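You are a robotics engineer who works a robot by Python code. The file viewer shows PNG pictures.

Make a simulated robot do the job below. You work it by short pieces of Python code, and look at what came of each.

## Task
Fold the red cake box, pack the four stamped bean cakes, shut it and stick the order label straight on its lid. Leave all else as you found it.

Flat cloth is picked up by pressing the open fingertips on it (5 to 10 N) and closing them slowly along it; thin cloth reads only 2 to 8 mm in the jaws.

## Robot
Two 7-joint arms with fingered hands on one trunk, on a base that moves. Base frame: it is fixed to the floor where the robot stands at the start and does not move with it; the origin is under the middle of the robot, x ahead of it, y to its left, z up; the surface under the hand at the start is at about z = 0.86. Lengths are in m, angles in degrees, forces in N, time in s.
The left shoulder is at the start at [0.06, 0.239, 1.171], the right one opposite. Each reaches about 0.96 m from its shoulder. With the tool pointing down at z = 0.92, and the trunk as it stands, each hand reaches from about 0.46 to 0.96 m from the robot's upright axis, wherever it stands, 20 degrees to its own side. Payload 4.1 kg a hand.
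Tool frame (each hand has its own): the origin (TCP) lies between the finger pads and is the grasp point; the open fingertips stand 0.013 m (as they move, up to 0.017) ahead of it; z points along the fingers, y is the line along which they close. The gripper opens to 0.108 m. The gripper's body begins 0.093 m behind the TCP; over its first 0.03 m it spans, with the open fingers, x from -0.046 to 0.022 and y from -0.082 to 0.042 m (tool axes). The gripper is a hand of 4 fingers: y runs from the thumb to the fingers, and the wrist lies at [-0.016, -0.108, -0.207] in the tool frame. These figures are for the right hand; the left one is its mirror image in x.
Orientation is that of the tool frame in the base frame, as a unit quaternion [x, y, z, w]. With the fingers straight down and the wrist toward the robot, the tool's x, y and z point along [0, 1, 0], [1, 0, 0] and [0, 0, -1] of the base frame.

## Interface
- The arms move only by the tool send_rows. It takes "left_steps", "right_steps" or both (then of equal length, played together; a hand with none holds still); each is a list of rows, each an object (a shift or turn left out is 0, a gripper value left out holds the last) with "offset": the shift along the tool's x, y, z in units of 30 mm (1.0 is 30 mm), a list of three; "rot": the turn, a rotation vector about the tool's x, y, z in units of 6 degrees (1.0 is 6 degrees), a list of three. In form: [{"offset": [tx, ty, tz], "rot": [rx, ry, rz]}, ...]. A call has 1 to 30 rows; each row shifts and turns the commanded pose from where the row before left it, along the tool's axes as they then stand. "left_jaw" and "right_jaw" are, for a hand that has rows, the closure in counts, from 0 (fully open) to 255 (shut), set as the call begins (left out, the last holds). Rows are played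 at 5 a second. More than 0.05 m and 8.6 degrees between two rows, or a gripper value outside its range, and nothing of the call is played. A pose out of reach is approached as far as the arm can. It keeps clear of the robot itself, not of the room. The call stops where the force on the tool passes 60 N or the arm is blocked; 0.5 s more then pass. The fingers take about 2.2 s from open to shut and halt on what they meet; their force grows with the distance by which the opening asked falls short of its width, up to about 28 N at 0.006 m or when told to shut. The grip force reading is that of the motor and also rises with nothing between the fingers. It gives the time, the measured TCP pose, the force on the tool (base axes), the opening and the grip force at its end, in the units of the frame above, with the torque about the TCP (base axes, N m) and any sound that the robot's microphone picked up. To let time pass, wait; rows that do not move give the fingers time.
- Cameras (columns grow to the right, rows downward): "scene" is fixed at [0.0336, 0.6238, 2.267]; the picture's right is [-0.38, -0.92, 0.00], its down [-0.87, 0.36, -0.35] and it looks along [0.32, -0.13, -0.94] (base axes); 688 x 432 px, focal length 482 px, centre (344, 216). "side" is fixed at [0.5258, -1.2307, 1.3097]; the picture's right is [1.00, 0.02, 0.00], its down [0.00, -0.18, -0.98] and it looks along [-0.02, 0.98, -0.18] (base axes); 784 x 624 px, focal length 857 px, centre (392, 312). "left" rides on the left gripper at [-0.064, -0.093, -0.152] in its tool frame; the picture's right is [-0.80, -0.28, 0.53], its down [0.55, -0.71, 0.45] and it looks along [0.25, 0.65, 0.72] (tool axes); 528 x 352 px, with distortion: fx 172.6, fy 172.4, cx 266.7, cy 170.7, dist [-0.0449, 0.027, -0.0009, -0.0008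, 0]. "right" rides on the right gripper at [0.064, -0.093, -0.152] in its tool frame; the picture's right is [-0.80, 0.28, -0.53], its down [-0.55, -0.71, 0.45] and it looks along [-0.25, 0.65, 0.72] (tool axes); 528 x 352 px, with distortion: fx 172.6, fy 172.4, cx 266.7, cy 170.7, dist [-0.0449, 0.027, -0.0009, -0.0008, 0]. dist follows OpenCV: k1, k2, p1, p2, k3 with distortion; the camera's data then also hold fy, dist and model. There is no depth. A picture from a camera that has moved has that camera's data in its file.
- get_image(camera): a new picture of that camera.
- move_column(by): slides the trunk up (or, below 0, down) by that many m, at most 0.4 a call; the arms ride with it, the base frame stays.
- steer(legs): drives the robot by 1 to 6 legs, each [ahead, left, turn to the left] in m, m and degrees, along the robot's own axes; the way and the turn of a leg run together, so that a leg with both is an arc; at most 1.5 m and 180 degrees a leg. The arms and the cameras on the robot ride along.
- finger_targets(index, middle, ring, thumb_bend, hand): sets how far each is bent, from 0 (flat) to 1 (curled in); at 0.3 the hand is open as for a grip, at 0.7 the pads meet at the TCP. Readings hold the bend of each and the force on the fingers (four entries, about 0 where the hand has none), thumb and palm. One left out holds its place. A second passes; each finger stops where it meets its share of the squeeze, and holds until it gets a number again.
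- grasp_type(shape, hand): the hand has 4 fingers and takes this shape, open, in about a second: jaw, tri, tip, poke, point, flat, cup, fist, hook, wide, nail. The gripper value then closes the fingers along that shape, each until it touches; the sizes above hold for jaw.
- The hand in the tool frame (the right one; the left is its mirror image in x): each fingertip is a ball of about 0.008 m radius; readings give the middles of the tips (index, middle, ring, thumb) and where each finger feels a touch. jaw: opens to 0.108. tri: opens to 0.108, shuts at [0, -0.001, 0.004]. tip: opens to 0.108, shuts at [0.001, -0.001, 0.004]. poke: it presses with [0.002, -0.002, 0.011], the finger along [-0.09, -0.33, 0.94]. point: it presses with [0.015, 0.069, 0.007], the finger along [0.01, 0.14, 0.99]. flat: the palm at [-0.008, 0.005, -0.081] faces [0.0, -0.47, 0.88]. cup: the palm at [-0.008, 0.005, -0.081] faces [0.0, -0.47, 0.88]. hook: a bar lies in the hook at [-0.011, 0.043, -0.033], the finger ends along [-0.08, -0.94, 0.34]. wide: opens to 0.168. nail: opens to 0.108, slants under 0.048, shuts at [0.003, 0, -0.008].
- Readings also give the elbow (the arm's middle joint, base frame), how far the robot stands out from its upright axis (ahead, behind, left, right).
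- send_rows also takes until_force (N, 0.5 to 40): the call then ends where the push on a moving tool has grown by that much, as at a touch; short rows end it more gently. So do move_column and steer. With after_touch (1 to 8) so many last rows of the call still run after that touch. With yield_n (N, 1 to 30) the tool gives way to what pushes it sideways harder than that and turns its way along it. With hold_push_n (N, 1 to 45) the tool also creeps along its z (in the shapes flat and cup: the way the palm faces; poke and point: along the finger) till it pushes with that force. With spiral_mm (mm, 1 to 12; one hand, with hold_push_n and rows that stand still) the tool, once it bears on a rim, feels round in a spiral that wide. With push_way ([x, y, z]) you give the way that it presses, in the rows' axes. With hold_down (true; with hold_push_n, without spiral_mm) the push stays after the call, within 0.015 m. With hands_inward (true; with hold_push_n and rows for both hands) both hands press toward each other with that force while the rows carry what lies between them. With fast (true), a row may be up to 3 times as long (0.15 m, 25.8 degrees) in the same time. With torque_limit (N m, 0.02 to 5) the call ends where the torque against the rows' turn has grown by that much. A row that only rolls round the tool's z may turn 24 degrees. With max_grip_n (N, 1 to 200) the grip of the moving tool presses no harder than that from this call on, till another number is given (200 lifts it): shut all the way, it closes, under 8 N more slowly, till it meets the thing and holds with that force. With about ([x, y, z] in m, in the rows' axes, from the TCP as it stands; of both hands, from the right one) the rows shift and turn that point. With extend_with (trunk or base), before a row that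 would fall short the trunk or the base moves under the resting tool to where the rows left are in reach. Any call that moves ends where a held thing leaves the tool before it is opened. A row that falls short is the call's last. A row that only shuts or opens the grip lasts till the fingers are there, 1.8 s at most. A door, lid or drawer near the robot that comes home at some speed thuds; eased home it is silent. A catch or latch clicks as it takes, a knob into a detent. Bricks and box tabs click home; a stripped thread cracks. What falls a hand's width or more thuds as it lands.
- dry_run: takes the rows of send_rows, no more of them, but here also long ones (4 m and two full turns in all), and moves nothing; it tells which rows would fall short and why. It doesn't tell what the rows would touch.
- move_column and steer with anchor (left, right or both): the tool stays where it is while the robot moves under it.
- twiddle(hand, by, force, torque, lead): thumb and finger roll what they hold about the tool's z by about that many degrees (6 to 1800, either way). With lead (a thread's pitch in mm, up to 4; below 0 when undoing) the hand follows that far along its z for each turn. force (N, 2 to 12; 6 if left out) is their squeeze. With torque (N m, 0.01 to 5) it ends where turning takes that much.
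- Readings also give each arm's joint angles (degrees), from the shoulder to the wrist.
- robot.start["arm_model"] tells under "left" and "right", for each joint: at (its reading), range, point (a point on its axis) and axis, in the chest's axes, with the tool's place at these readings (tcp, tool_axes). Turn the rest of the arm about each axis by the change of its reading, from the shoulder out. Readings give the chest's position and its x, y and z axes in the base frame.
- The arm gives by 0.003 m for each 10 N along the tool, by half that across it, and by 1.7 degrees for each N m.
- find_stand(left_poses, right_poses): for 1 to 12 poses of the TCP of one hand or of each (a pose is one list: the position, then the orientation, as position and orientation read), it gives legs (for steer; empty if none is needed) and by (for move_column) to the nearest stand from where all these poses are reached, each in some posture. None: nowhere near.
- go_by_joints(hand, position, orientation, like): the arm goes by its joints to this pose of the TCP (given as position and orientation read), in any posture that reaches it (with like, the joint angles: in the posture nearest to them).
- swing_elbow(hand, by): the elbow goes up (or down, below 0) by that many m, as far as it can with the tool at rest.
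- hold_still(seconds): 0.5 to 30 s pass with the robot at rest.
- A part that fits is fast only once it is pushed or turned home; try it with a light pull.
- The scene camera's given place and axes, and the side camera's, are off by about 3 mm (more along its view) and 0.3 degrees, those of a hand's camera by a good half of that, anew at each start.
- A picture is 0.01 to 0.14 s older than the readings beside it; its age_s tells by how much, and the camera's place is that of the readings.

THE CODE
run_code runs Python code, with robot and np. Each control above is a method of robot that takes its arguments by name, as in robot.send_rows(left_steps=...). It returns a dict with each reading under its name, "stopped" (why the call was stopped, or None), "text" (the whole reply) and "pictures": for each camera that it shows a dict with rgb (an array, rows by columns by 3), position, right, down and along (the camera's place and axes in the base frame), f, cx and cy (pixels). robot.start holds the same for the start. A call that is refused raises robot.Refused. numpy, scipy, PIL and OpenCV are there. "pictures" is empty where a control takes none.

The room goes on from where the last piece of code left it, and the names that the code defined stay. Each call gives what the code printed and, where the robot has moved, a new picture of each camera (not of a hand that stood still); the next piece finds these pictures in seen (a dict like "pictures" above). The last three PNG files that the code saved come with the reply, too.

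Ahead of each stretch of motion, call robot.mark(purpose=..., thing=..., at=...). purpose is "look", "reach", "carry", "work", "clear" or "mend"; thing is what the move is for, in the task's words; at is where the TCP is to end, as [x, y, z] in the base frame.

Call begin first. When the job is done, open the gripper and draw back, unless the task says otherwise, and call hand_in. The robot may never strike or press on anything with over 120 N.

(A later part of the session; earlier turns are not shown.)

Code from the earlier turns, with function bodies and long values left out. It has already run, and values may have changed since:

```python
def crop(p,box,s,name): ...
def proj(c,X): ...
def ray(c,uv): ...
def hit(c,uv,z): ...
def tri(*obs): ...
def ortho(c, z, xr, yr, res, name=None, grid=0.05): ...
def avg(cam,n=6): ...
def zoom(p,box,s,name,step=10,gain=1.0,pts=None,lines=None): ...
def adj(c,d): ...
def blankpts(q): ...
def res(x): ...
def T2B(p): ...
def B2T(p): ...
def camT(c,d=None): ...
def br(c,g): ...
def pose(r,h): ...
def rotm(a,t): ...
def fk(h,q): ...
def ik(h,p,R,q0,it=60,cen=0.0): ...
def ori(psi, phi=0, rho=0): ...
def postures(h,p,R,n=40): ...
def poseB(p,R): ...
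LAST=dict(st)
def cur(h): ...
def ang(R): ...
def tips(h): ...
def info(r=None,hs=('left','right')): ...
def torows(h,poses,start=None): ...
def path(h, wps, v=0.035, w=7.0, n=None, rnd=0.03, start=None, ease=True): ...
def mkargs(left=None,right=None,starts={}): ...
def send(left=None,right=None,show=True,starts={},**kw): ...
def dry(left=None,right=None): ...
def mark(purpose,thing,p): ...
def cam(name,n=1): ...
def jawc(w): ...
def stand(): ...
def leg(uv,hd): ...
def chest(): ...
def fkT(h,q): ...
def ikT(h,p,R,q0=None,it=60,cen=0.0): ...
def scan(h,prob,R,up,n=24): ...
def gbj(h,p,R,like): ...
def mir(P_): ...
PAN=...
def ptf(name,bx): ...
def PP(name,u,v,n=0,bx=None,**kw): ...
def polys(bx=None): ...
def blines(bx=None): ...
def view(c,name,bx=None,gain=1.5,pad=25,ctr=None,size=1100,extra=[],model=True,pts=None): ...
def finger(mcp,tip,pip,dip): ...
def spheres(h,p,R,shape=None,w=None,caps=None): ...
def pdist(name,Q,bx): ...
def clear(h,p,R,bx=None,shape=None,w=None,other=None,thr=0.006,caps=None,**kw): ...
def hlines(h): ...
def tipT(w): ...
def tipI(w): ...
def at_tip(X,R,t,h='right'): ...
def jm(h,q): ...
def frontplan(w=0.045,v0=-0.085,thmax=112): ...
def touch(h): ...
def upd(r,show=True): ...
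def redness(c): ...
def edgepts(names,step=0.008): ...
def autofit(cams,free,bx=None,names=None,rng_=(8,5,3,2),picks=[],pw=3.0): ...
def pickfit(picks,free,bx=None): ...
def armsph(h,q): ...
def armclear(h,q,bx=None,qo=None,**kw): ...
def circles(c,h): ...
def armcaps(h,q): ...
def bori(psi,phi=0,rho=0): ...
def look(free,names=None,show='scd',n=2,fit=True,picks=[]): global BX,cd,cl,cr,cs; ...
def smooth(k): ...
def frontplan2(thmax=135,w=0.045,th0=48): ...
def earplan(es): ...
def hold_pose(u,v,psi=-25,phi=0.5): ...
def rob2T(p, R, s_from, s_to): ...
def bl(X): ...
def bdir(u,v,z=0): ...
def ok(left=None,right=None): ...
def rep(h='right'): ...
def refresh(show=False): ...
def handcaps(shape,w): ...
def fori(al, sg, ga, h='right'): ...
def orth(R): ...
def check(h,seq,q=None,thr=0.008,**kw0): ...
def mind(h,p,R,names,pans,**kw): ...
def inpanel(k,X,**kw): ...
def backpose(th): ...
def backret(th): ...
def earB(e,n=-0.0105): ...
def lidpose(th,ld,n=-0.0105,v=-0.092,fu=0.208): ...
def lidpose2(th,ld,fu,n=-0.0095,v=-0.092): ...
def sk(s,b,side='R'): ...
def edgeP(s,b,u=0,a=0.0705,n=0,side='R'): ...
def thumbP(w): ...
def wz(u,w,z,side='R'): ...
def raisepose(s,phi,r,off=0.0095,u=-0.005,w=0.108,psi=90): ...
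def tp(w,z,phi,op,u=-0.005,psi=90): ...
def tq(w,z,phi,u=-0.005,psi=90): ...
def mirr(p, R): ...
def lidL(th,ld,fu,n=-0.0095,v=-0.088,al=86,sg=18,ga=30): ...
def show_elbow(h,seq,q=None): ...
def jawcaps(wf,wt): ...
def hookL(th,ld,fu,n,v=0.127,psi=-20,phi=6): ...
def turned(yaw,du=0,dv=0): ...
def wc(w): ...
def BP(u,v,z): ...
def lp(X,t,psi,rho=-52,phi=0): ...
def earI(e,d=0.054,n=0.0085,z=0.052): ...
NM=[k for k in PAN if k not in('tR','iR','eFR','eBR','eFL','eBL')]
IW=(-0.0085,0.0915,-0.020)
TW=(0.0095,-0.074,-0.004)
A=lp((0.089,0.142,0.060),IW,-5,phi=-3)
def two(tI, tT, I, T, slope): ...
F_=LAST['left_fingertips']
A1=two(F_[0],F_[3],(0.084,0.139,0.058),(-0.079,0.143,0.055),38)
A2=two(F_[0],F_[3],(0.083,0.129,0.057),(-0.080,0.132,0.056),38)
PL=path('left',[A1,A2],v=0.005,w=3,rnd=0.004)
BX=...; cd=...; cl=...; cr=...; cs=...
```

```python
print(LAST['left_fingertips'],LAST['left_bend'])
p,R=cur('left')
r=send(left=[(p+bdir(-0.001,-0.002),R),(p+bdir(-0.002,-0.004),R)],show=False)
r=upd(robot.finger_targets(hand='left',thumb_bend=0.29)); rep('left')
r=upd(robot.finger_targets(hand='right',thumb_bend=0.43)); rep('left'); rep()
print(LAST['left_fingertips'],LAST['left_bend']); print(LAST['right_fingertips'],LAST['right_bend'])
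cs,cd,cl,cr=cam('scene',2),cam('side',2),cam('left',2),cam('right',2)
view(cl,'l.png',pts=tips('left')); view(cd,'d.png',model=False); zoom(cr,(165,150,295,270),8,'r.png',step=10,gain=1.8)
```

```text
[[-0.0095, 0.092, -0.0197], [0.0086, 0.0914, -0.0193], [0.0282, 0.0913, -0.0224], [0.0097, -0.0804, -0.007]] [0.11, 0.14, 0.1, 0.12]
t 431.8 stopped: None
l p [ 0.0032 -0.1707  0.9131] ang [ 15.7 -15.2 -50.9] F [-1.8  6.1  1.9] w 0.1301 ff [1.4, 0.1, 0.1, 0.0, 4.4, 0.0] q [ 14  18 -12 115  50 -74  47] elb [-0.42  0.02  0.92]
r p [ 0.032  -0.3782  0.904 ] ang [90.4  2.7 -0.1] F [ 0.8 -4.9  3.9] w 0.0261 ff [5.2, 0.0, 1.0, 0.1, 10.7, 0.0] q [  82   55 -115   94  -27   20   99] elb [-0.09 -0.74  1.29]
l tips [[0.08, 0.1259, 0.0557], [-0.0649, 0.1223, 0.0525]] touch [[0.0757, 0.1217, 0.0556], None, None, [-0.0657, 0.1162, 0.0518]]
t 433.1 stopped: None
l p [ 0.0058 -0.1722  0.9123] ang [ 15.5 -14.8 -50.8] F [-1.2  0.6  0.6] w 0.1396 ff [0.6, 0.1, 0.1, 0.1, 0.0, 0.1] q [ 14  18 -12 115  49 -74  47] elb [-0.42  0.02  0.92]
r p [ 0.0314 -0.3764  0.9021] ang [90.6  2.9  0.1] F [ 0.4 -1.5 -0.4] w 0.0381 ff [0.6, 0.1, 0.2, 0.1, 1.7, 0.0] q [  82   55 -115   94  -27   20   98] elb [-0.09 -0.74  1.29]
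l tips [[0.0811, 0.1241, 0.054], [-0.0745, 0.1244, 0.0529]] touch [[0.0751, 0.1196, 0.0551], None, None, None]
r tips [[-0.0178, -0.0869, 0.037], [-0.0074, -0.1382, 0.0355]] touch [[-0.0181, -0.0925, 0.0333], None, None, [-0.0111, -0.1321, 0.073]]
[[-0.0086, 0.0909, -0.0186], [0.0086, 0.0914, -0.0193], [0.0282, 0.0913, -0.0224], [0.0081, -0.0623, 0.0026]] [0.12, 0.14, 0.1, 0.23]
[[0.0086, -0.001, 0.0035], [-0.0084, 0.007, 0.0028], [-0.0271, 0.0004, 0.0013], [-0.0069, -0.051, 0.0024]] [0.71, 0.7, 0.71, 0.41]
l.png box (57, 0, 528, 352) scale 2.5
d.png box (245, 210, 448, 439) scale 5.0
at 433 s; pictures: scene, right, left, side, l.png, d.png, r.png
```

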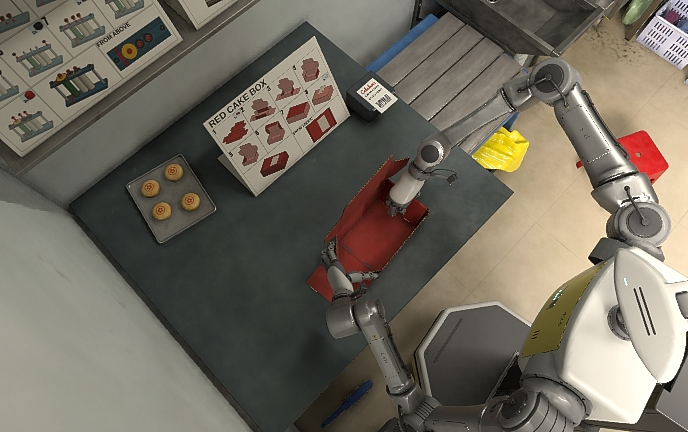

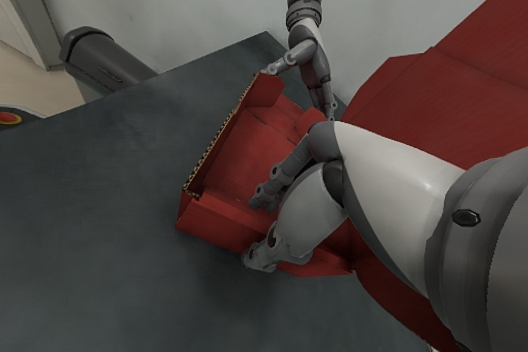

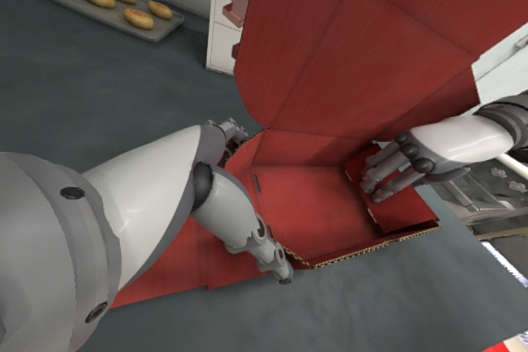

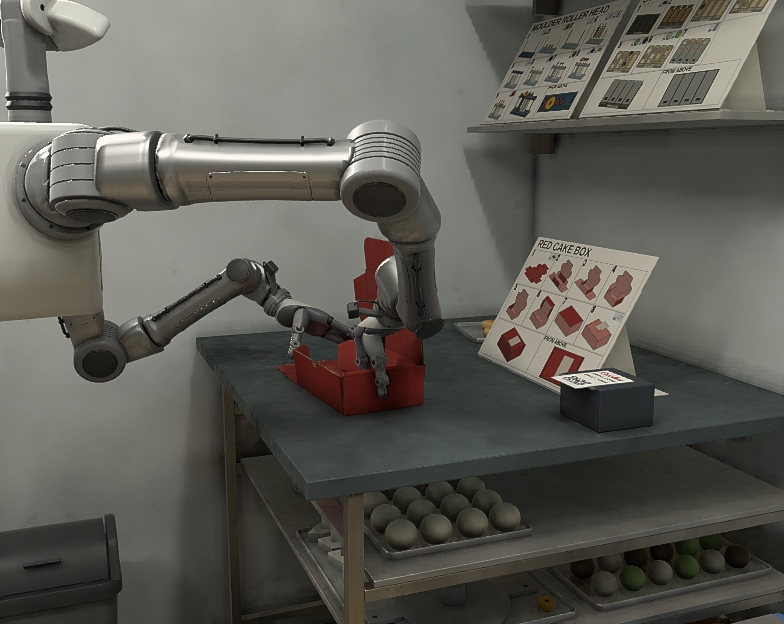

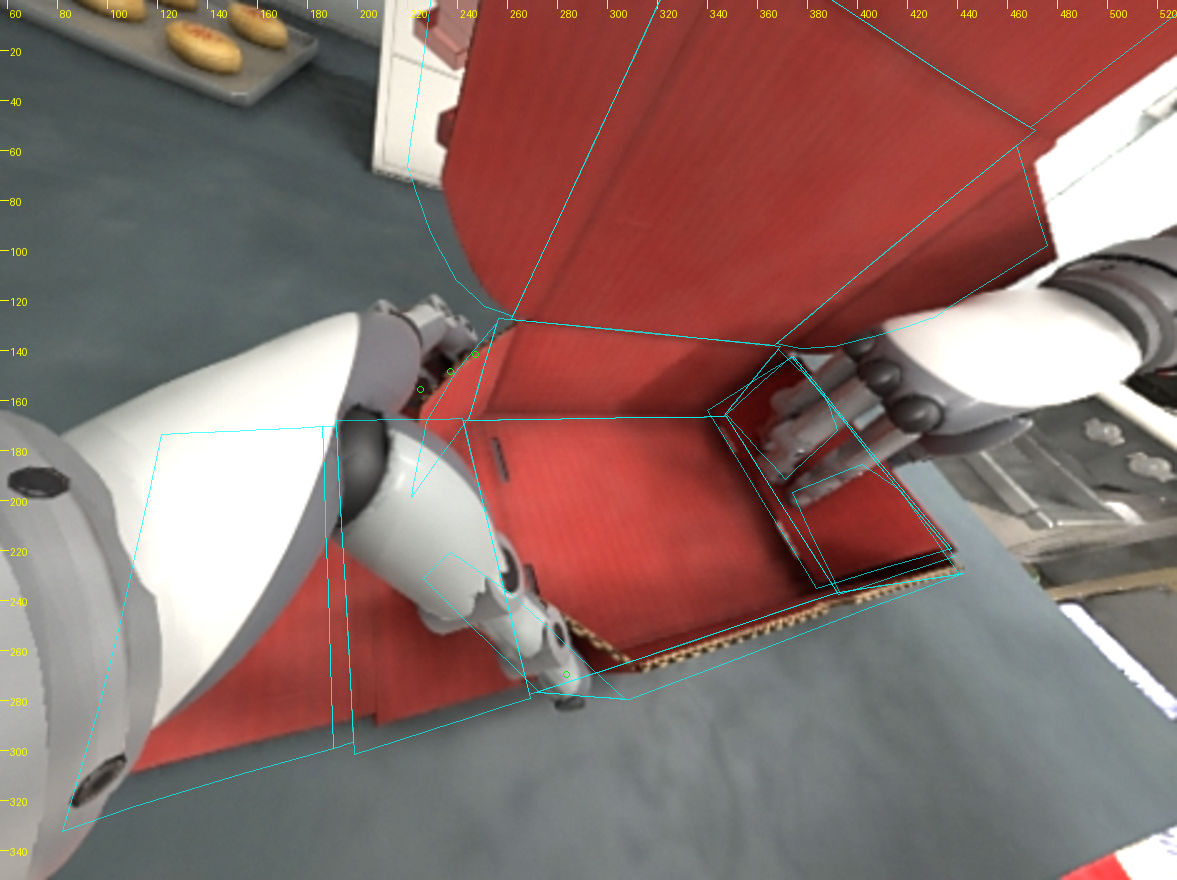

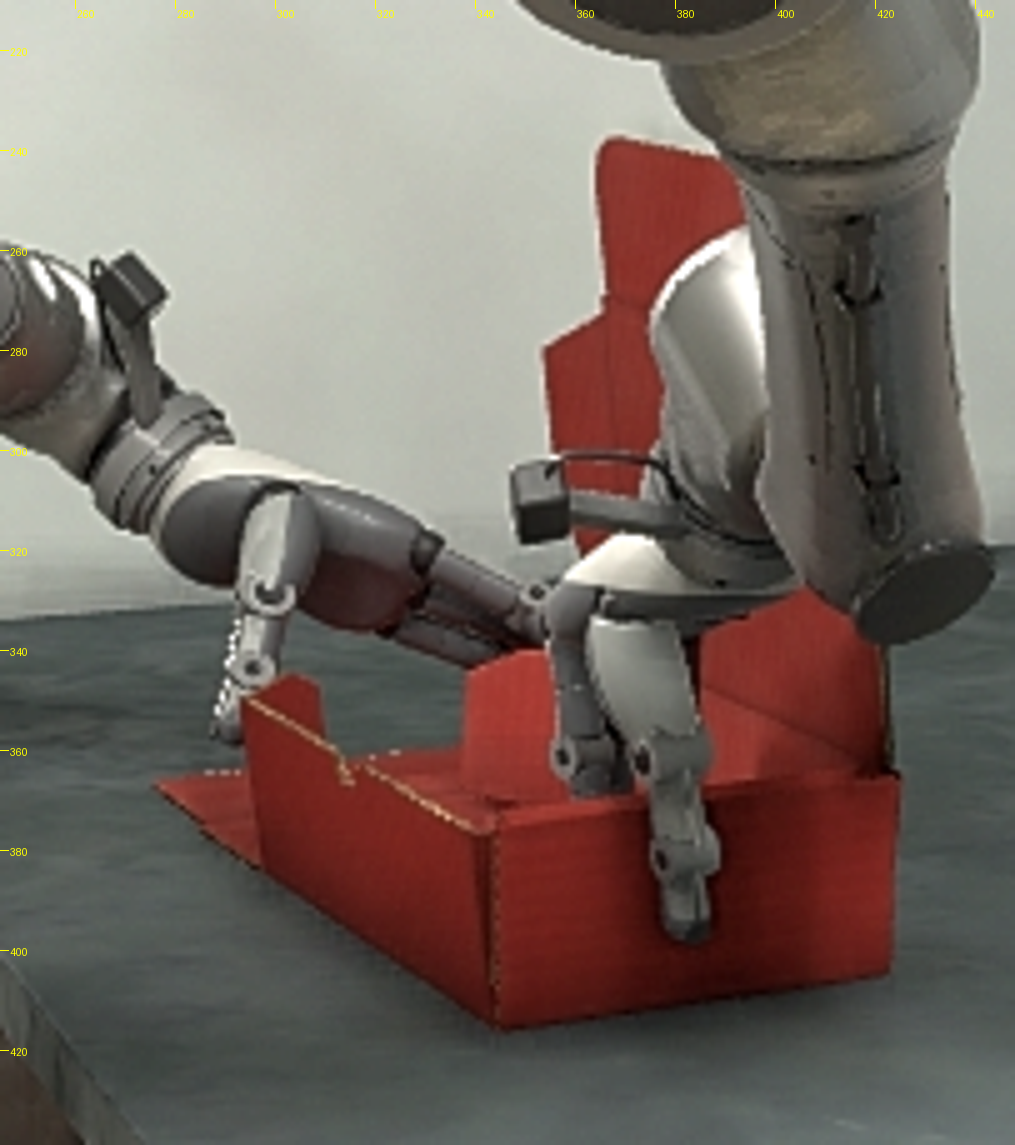

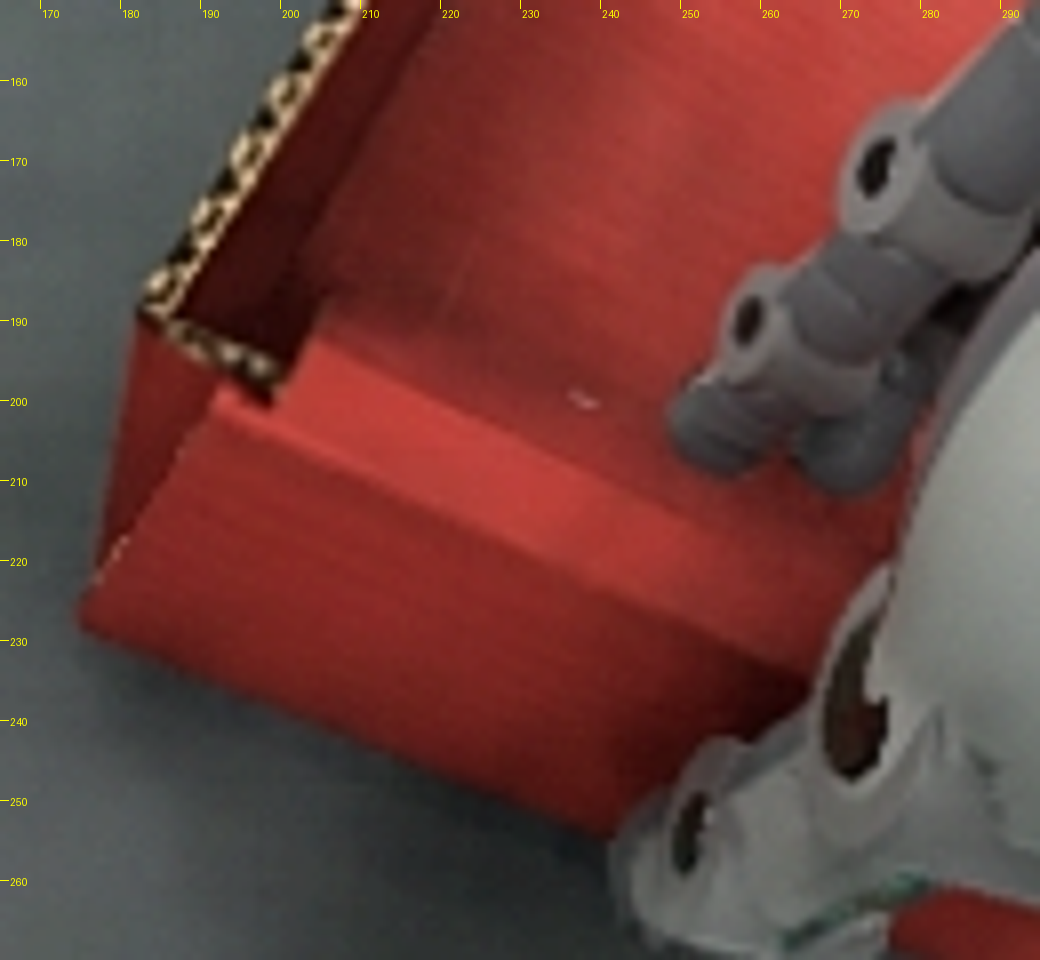

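```python
BX.update(u=0.035,v=-0.298,yaw=4.5,eBL=45,eFL=62,tR=55,iR=82)
cs,cd,cl,cr=cam('scene',4),cam('side',4),cam('left',4),cam('right',4)
for cams in ([cs,cd],[cl,cr],[cs,cd,cl,cr]):
    b=autofit(cams,['u','v','yaw','front','back','lid','eBL','eFL'],names=[k for k in PAN if k not in('tR','iR','eFR','eBR')])
BX=b
rep('left'); rep()
view(cl,'l.png',pts=tips('left')); view(cd,'d.png'); view(cr,'r.png')
```

```text
{'u': 0.0345, 'v': -0.3002, 'yaw': 5.5, 'front': 83.5, 'back': 83.6, 'lid': 12.6, 'eBL': 41.8, 'eFL': 416.7} n 406 med 0.62
{'u': 0.0292, 'v': -0.2996, 'yaw': 6.1, 'front': 89.3, 'back': 78.1, 'lid': 18.3, 'eBL': 42.6, 'eFL': 30.2} n 226 med 0.42
{'u': 0.0353, 'v': -0.2994, 'yaw': 5.4, 'front': 84.6, 'back': 84.7, 'lid': 11.4, 'eBL': 41.7, 'eFL': 56.9} n 593 med 0.53
l tips [[0.0755, 0.1363, 0.054], [-0.08, 0.134, 0.0529]] touch [[0.0696, 0.1317, 0.0551], None, None, None]
r tips [[-0.0198, -0.0764, 0.037], [-0.0085, -0.1275, 0.0355]] touch [[-0.0201, -0.0819, 0.0333], None, None, [-0.0124, -0.1214, 0.073]]
l.png box (80, 0, 528, 336) scale 2.5
d.png box (250, 210, 450, 440) scale 5.0
r.png box (149, 0, 528, 352) scale 3.0
at 433 s; pictures: l.png, d.png, r.png
```

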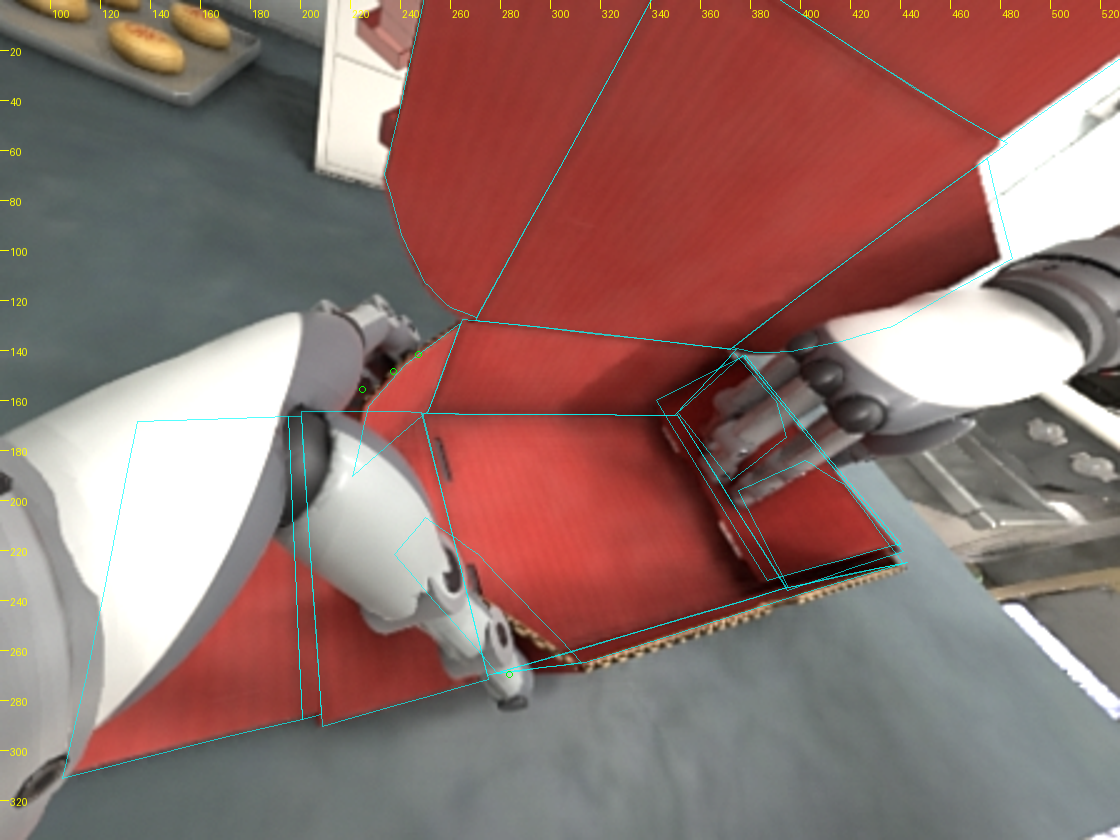

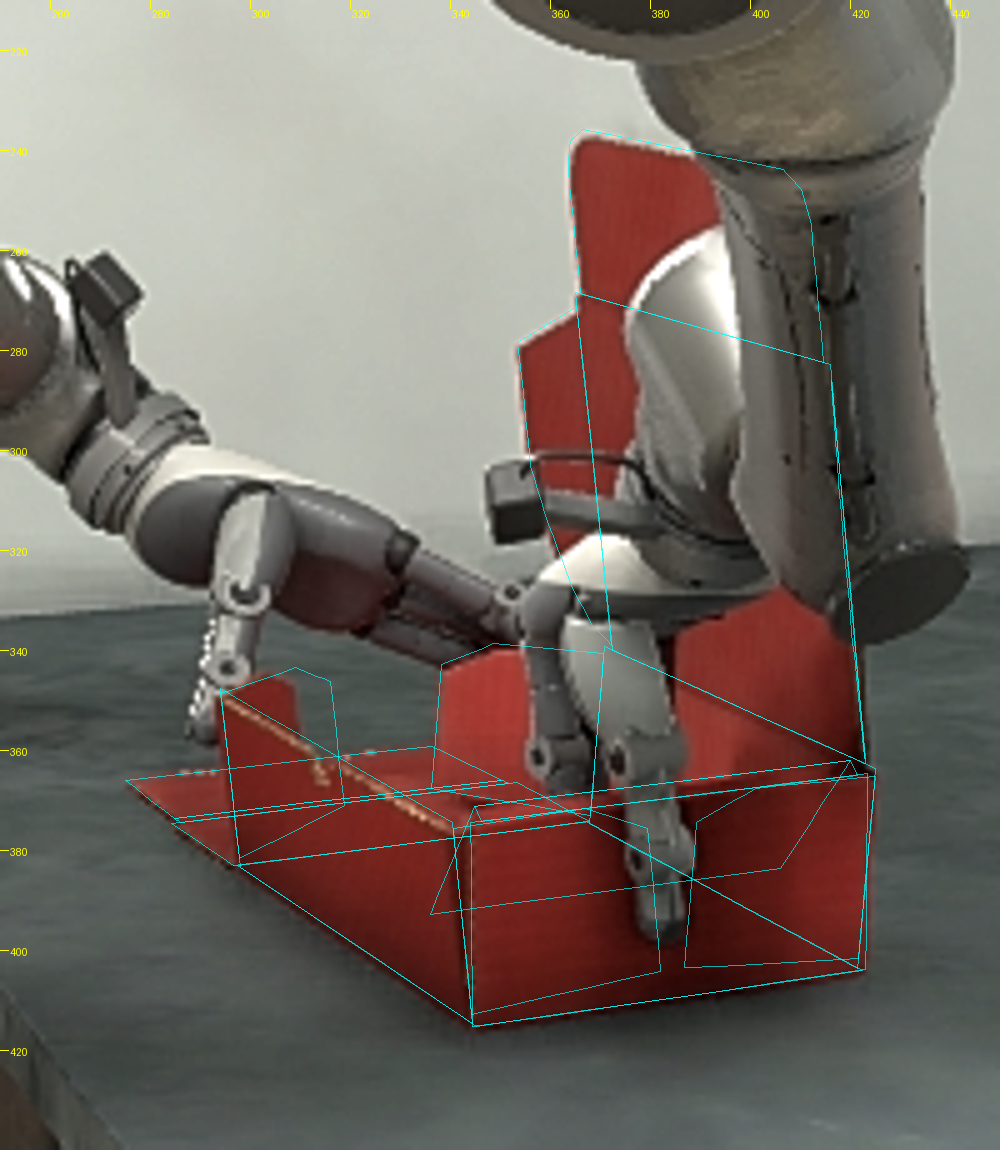

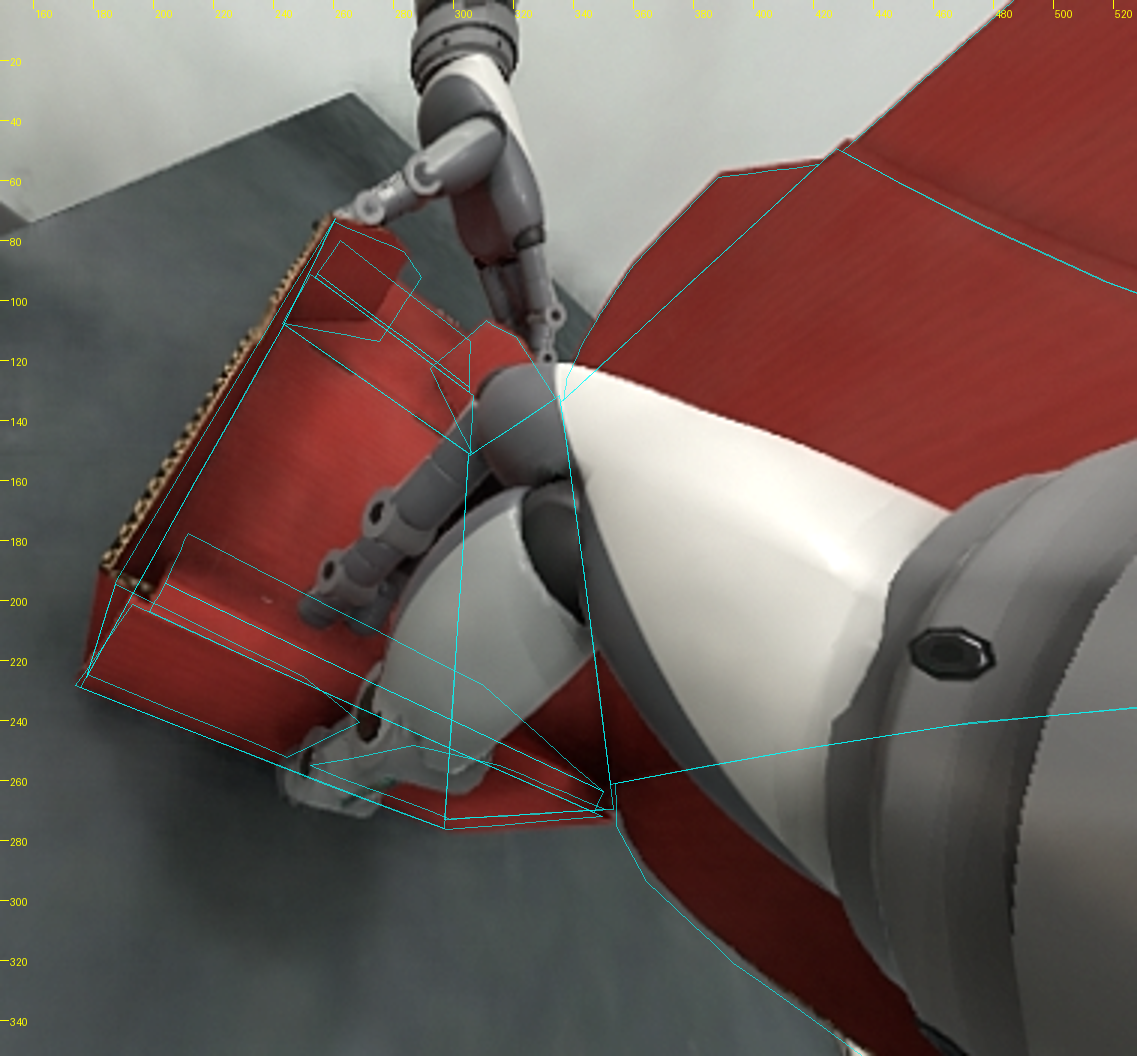

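```python
BX.update(u=0.0345,v=-0.2995,yaw=5.5,front=83,back=83.5,lid=12.5,eBL=42,eFL=43)
tI=(-0.008,0.0455,0.005); tT=(0.005,-0.0455,0.003)
E0=two(tI,tT,(0.044,0.180,0.053),(-0.046,0.180,0.046),38)
P1=path('left',[E0],n=4,ease=False)+[E0]
if ok(left=P1):
    mark('work','left ears of the cake box',two(tI,tT,(0.044,0.083,0.050),(-0.046,0.083,0.045),38)[0])
    r=send(left=P1,left_jaw=wc(0.075)); print(LAST['left_fingertips'])
    F_=LAST['left_fingertips']; print(bl(tips('left')).round(4))
    if abs(LAST['left_width']-0.075)<0.012:
        E1=two(tI,tT,(0.044,0.130,0.050),(-0.046,0.130,0.045),38); E2=two(tI,tT,(0.044,0.085,0.049),(-0.046,0.085,0.044),38)
        r=send(left=path('left',[E1,E2],v=0.011))
        print(bl(tips('left')).round(4)); rep('left'); rep()
        BX.update(eBL=135,eFL=135)
    cs,cd,cl,cr=cam('scene',2),cam('side',2),cam('left',2),cam('right',2)
    BX=autofit([cs,cd,cl,cr],['u','v','yaw'],names=NM)
    view(cl,'l.png',pts=tips('left')); view(cs,'s.png',pts=tips('left'))
```

```text
t 434.7 stopped: None
  > left joints allow a turn about the tool's z of: [210.0, -120.0]
l p [ 0.0142 -0.1162  0.913 ] ang [ 12.9  -1.8 -52.1] F [ 0.7 -0.7 -0.4] w 0.1388 ff [0.0, 0.1, 0.0, 0.1, 0.0, 0.1] q [ 10  19  -7 116  46 -65  43] elb [-0.45  0.02  0.91]
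r p [ 0.0315 -0.376   0.9021] ang [90.6  2.9  0.1] F [ 0.2  0.4 -0.3] w 0.0377 ff [0.7, 0.0, 0.2, 0.0, 1.0, 0.0] q [  82   55 -115   94  -27   20   98] elb [-0.09 -0.74  1.29]
[[-0.008, 0.0905, -0.0197], [0.01, 0.0534, 0.0039], [0.0276, 0.0543, 0.0001], [0.0101, -0.0828, -0.0101]]
[[ 0.0866  0.2044  0.068 ]
 [ 0.0499  0.193   0.0401]
 [ 0.0492  0.2068  0.0285]
 [-0.0865  0.1899  0.0513]]
{'u': 0.0365, 'v': -0.2981, 'yaw': 5.6} n 503 med 0.75
l.png box (144, 0, 528, 330) scale 3.0
s.png box (280, 128, 454, 338) scale 5.0
at 436 s; pictures: scene, left, side, l.png, s.png
```

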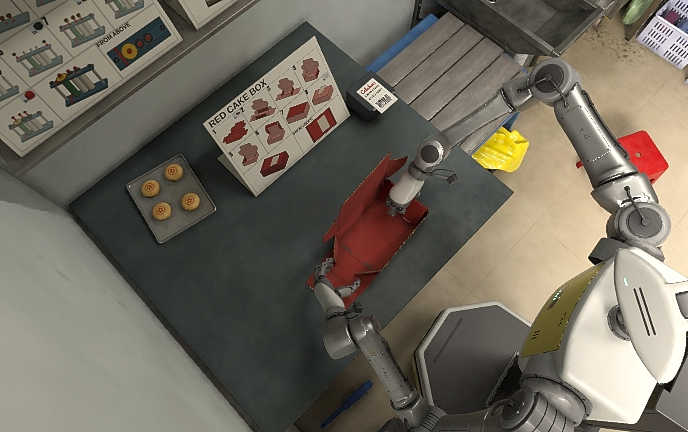

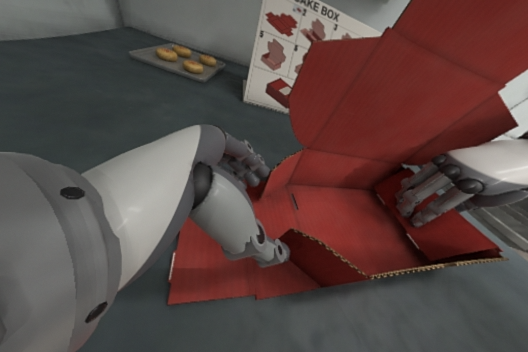

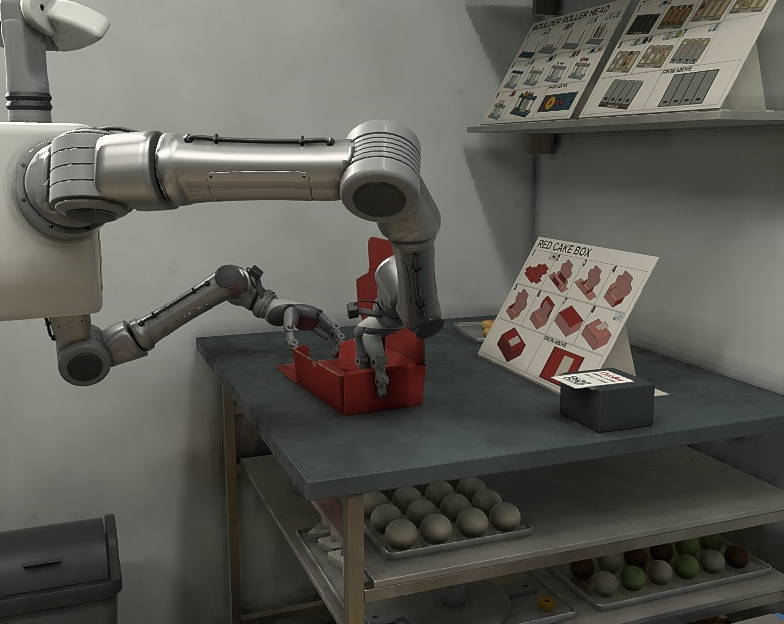

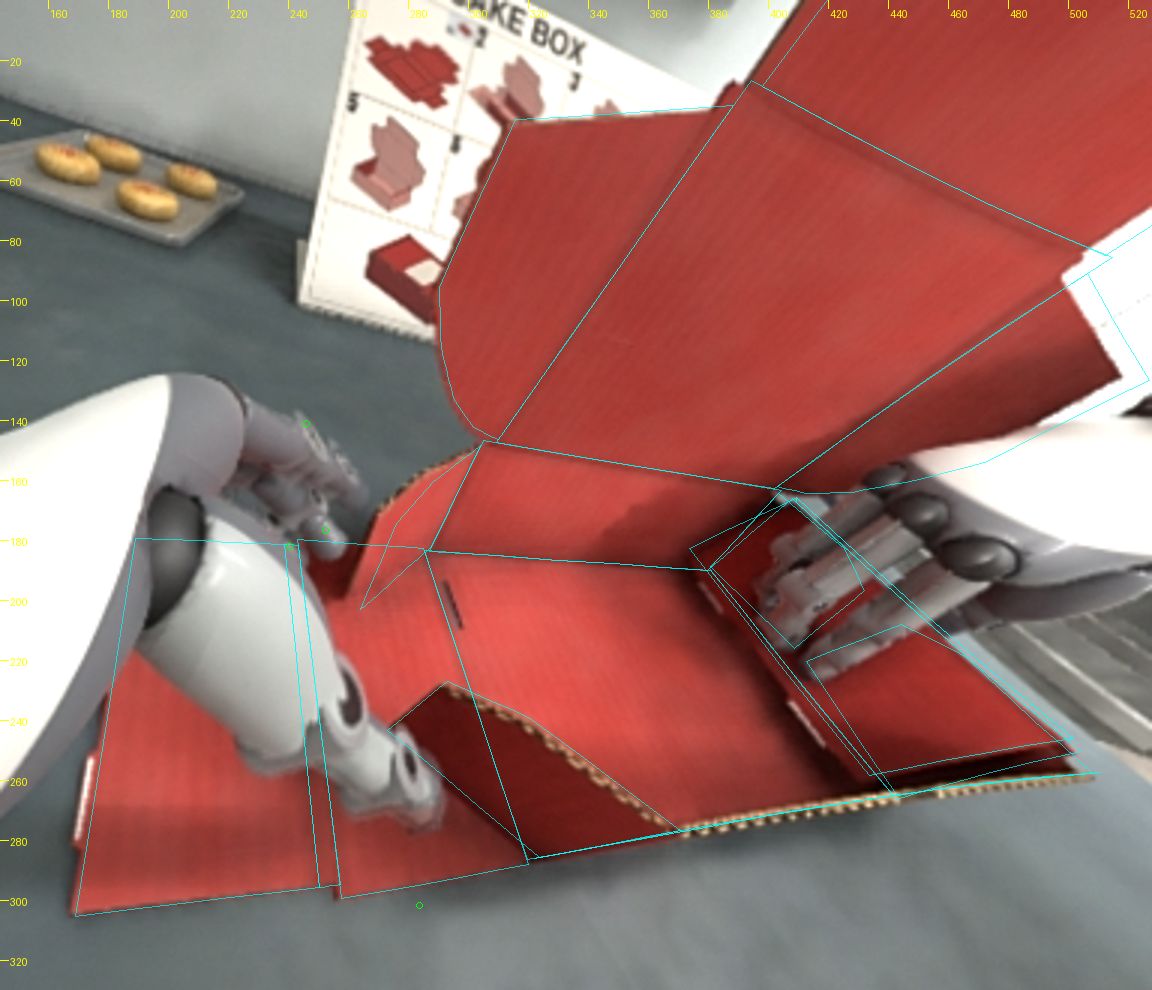

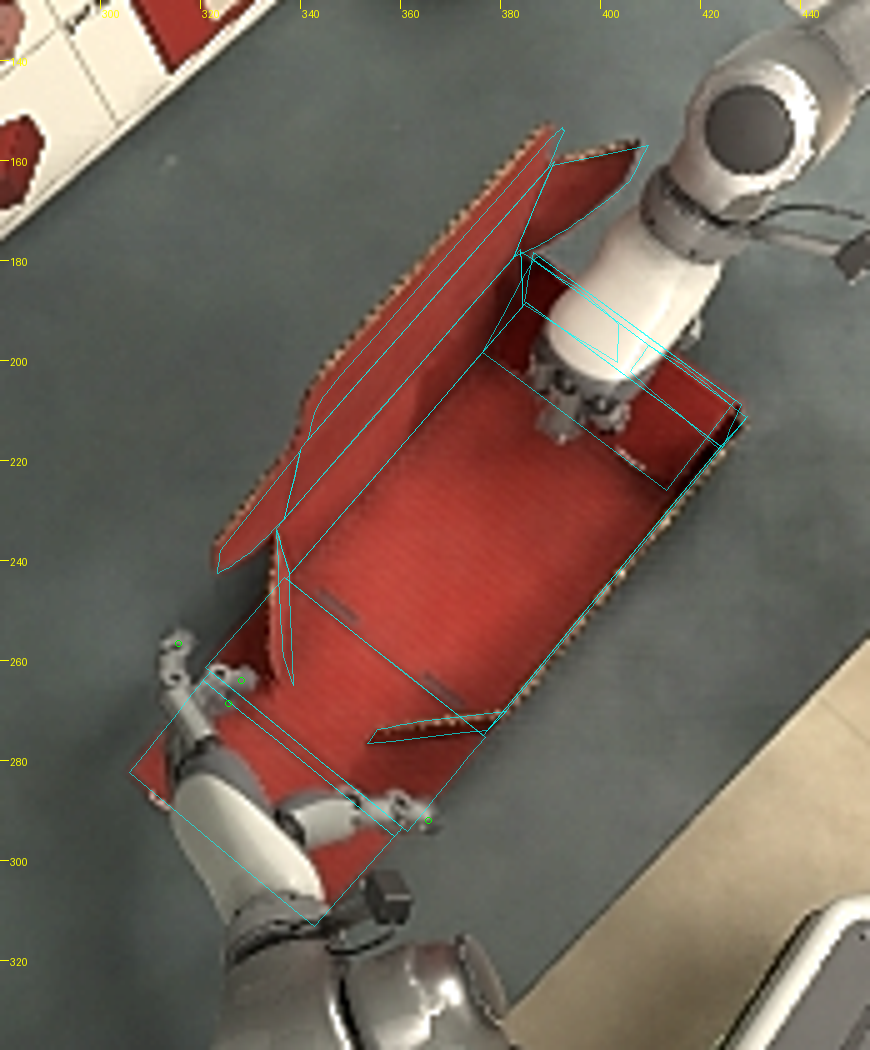

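```python
BX.update(u=0.0355,v=-0.2985,yaw=5.6,back=81.5,eBL=37)
tI2=(-0.008,0.057,0.004); tT2=(0.007,-0.057,0.002)
E0=two(tI2,tT2,(0.060,0.176,0.052),(-0.054,0.178,0.046),38); E1=two(tI2,tT2,(0.058,0.154,0.051),(-0.056,0.154,0.045),38)
r=send(left=[E0,E0],left_jaw=wc(0.098),show=False); print(LAST['left_fingertips'],LAST['left_width'])
if LAST['left_width']>0.09:
    r=send(left=path('left',[E1],n=2,ease=False),show=False)
    E2=two(tI,tT,(0.045,0.125,0.050),(-0.045,0.125,0.045),38); E3=two(tI,tT,(0.045,0.088,0.049),(-0.045,0.088,0.044),38)
    r=send(left=path('left',[E2,E3],v=0.008,ease=False),left_jaw=wc(0.074))
    print(bl(tips('left')).round(4)); rep('left'); rep()
    BX.update(eBL=132,eFL=132)
cs,cd,cl,cr=cam('scene',2),cam('side',2),cam('left',2),cam('right',2)
BX=autofit([cs,cd,cl,cr],['u','v','yaw'],names=NM)
view(cl,'l.png',pts=tips('left')); view(cs,'s.png',pts=tips('left'))
```

```text
[[-0.008, 0.0569, 0.0046], [0.0101, 0.057, 0.0044], [0.0262, 0.0575, -0.0001], [0.0071, -0.0562, 0.0031]] 0.0984
t 441.0 stopped: None
  > left joints allow a turn about the tool's z of: [210.0, -70.0]
l p [ 0.0269 -0.2071  0.9102] ang [ 14.8  -4.4 -52.5] F [-0.1  0.7 -0.5] w 0.0696 ff [0.8, 0.0, 0.0, 0.0, 0.7, 0.1] q [ 12  13 -18 115  34 -64  52] elb [-0.43 -0.02  0.9 ]
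r p [ 0.0314 -0.3764  0.9023] ang [90.6  2.9  0.1] F [-0.7 -0.8 -0.7] w 0.0381 ff [0.8, 0.1, 0.2, 0.0, 2.0, 0.0] q [  82   55 -115   94  -27   20   98] elb [-0.08 -0.75  1.29]
[[ 0.0435  0.0873  0.0517]
 [ 0.0431  0.099   0.036 ]
 [ 0.0426  0.1121  0.0248]
 [-0.041   0.0872  0.0448]]
l tips [[0.0435, 0.0873, 0.0517], [-0.041, 0.0872, 0.0448]] touch [[0.047, 0.0781, 0.0477], None, None, [-0.046, 0.078, 0.0426]]
r tips [[-0.0203, -0.0772, 0.0372], [-0.0101, -0.1292, 0.0357]] touch [[-0.0202, -0.0814, 0.0334], None, None, [-0.0139, -0.1219, 0.0733]]
{'u': 0.0366, 'v': -0.2999, 'yaw': 5.2} n 596 med 0.82
l.png box (0, 0, 528, 352) scale 2.0
s.png box (280, 125, 455, 337) scale 5.0
at 441 s; pictures: scene, left, side, l.png, s.png
```

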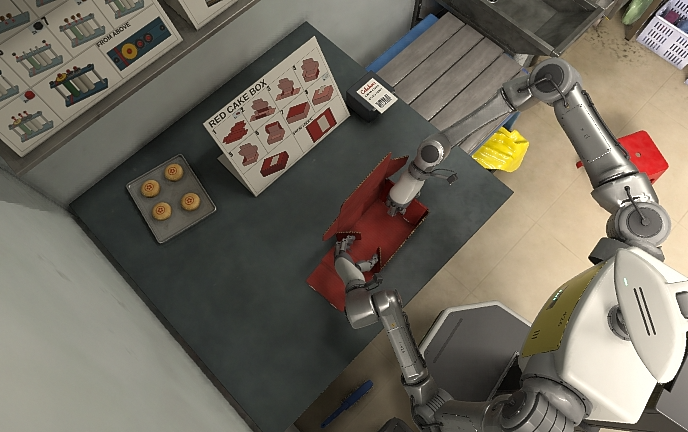

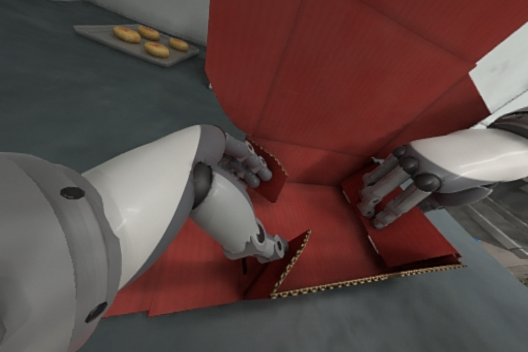

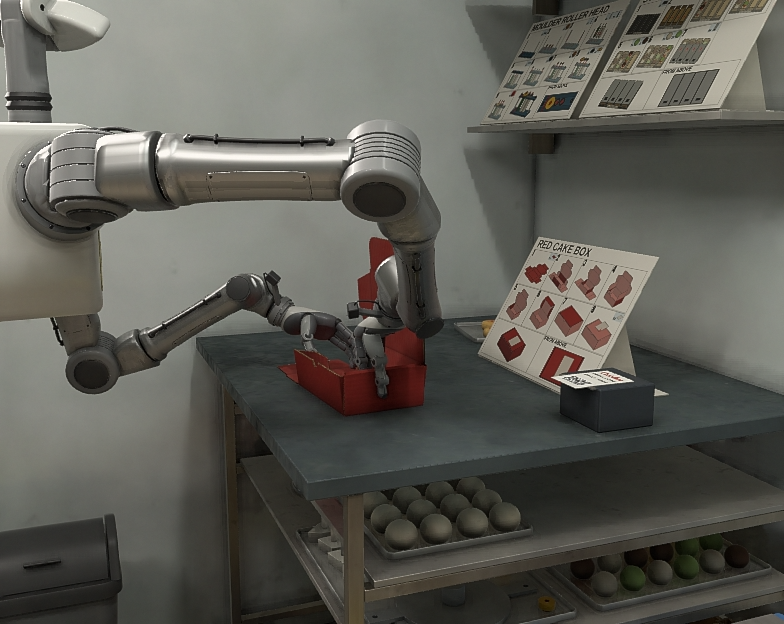

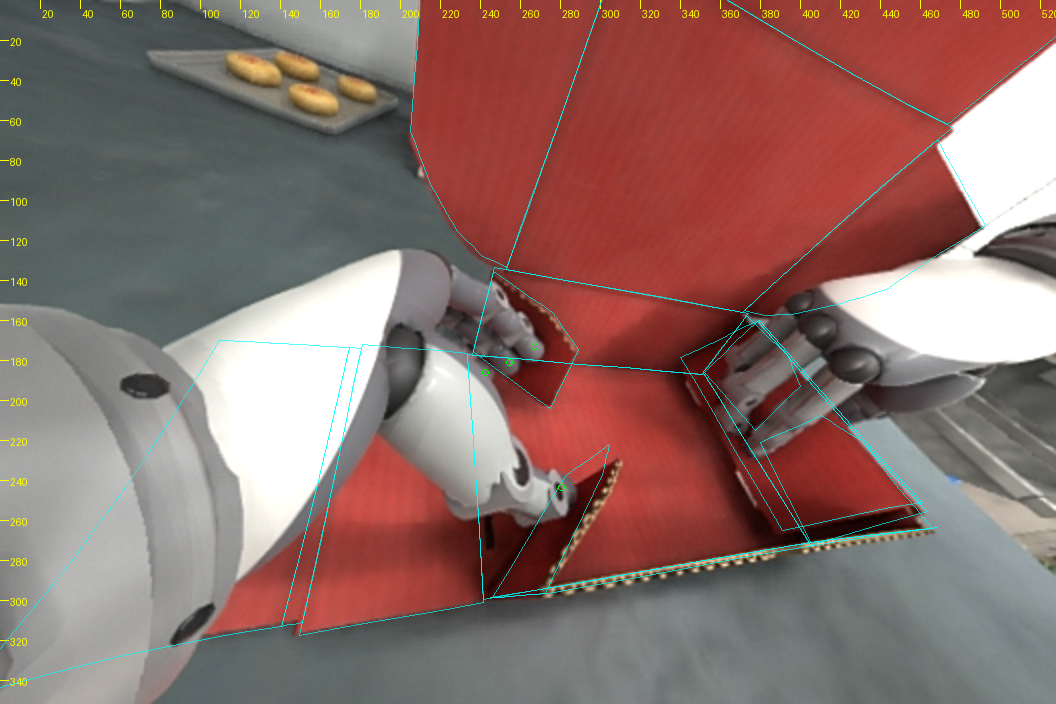

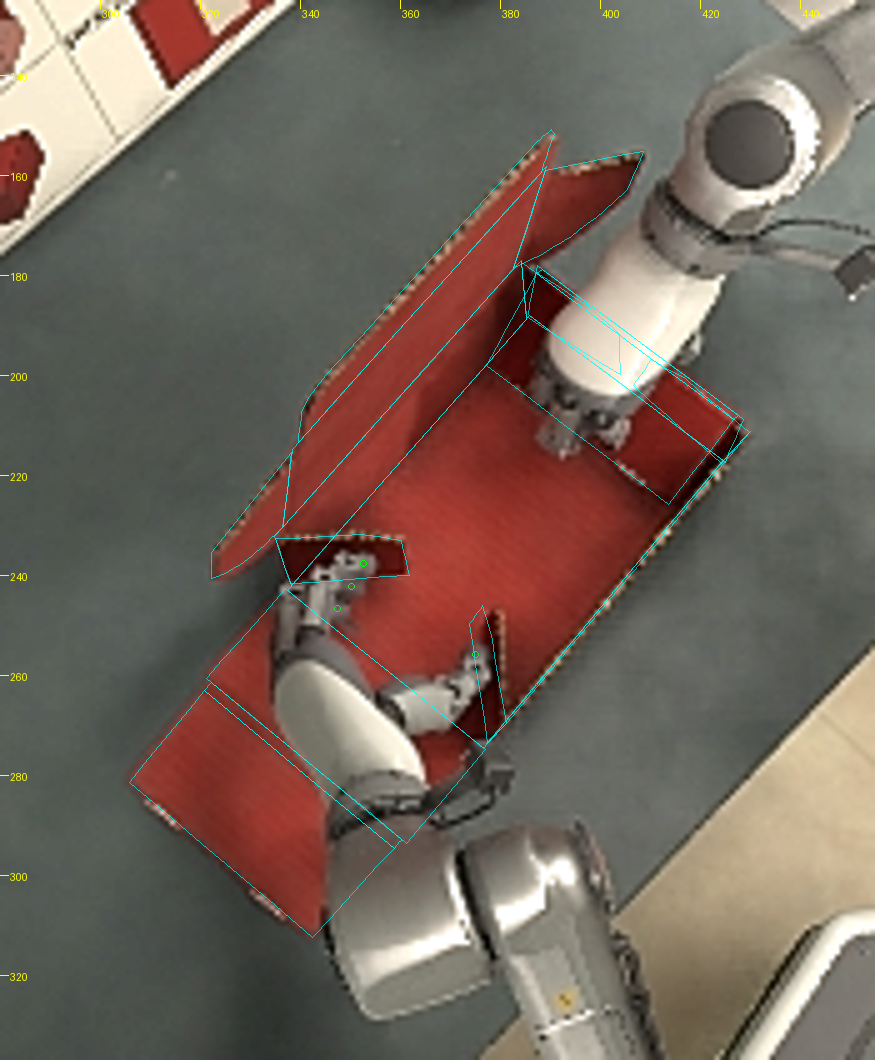

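```python
p,R=cur('left'); tg=(p+bdir(0,-0.010),R)
r=send(left=path('left',[tg],n=3,ease=False),left_jaw=wc(0.086)); rep('left'); print(bl(tips('left')).round(4))
if max(LAST['left_finger forces'])<1.8:
    p,R=cur('left'); tg=(p+bdir(0,-0.007),R)
    r=send(left=path('left',[tg],n=3,ease=False),left_jaw=wc(0.101)); rep('left'); print(bl(tips('left')).round(4))
BX.update(eBL=155,eFL=155)
cs,cd,cl,cr=cam('scene',2),cam('side',2),cam('left',2),cam('right',2)
view(cl,'l.png',pts=tips('left')); view(cs,'s.png',pts=tips('left'))
```

```text
t 442.0 stopped: None
  > left joints allow a turn about the tool's z of: [220.0, -70.0]
l p [ 0.0245 -0.217   0.9103] ang [ 14.8  -4.3 -52.1] F [ 0.8  1.3 -0.6] w 0.0869 ff [0.9, 0.0, 0.1, 0.1, 0.9, 0.0] q [ 12  12 -18 116  33 -64  52] elb [-0.43 -0.03  0.9 ]
r p [ 0.0315 -0.3765  0.9023] ang [90.6  2.9  0.1] F [0.4 0.  0.9] w 0.0378 ff [0.8, 0.0, 0.1, 0.0, 1.9, 0.0] q [  82   55 -115   94  -27   20   98] elb [-0.08 -0.75  1.29]
l tips [[0.0488, 0.08, 0.0505], [-0.0555, 0.08, 0.0457]] touch [[0.0534, 0.072, 0.0489], None, None, [-0.0641, 0.0761, 0.048]]
[[ 0.0488  0.08    0.0505]
 [ 0.0454  0.0921  0.0363]
 [ 0.0432  0.1046  0.0247]
 [-0.0555  0.08    0.0457]]
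t 443.1 stopped: None
  > left joints allow a turn about the tool's z of: [220.0, -70.0]
l p [ 0.0257 -0.2236  0.9107] ang [ 14.6  -4.3 -52.3] F [ 0.2  0.3 -0.1] w 0.0999 ff [0.6, 0.1, 0.0, 0.1, 0.2, 0.0] q [ 12  13 -20 115  32 -63  54] elb [-0.43 -0.02  0.9 ]
r p [ 0.0314 -0.3765  0.9022] ang [90.6  2.9  0.1] F [-0.1 -1.1  0.2] w 0.0378 ff [0.8, 0.1, 0.2, 0.0, 1.4, 0.0] q [  82   55 -115   94  -27   20   98] elb [-0.08 -0.75  1.29]
l tips [[0.0492, 0.0724, 0.0494], [-0.0508, 0.0714, 0.0446]] touch [[0.0567, 0.0656, 0.0487], None, None, [-0.0583, 0.0622, 0.0415]]
[[ 0.0492  0.0724  0.0494]
 [ 0.0484  0.0856  0.0367]
 [ 0.0524  0.0996  0.0248]
 [-0.0508  0.0714  0.0446]]
l.png box (0, 0, 528, 352) scale 2.0
s.png box (280, 125, 455, 337) scale 5.0
at 444 s; pictures: scene, left, side, l.png, s.png
```

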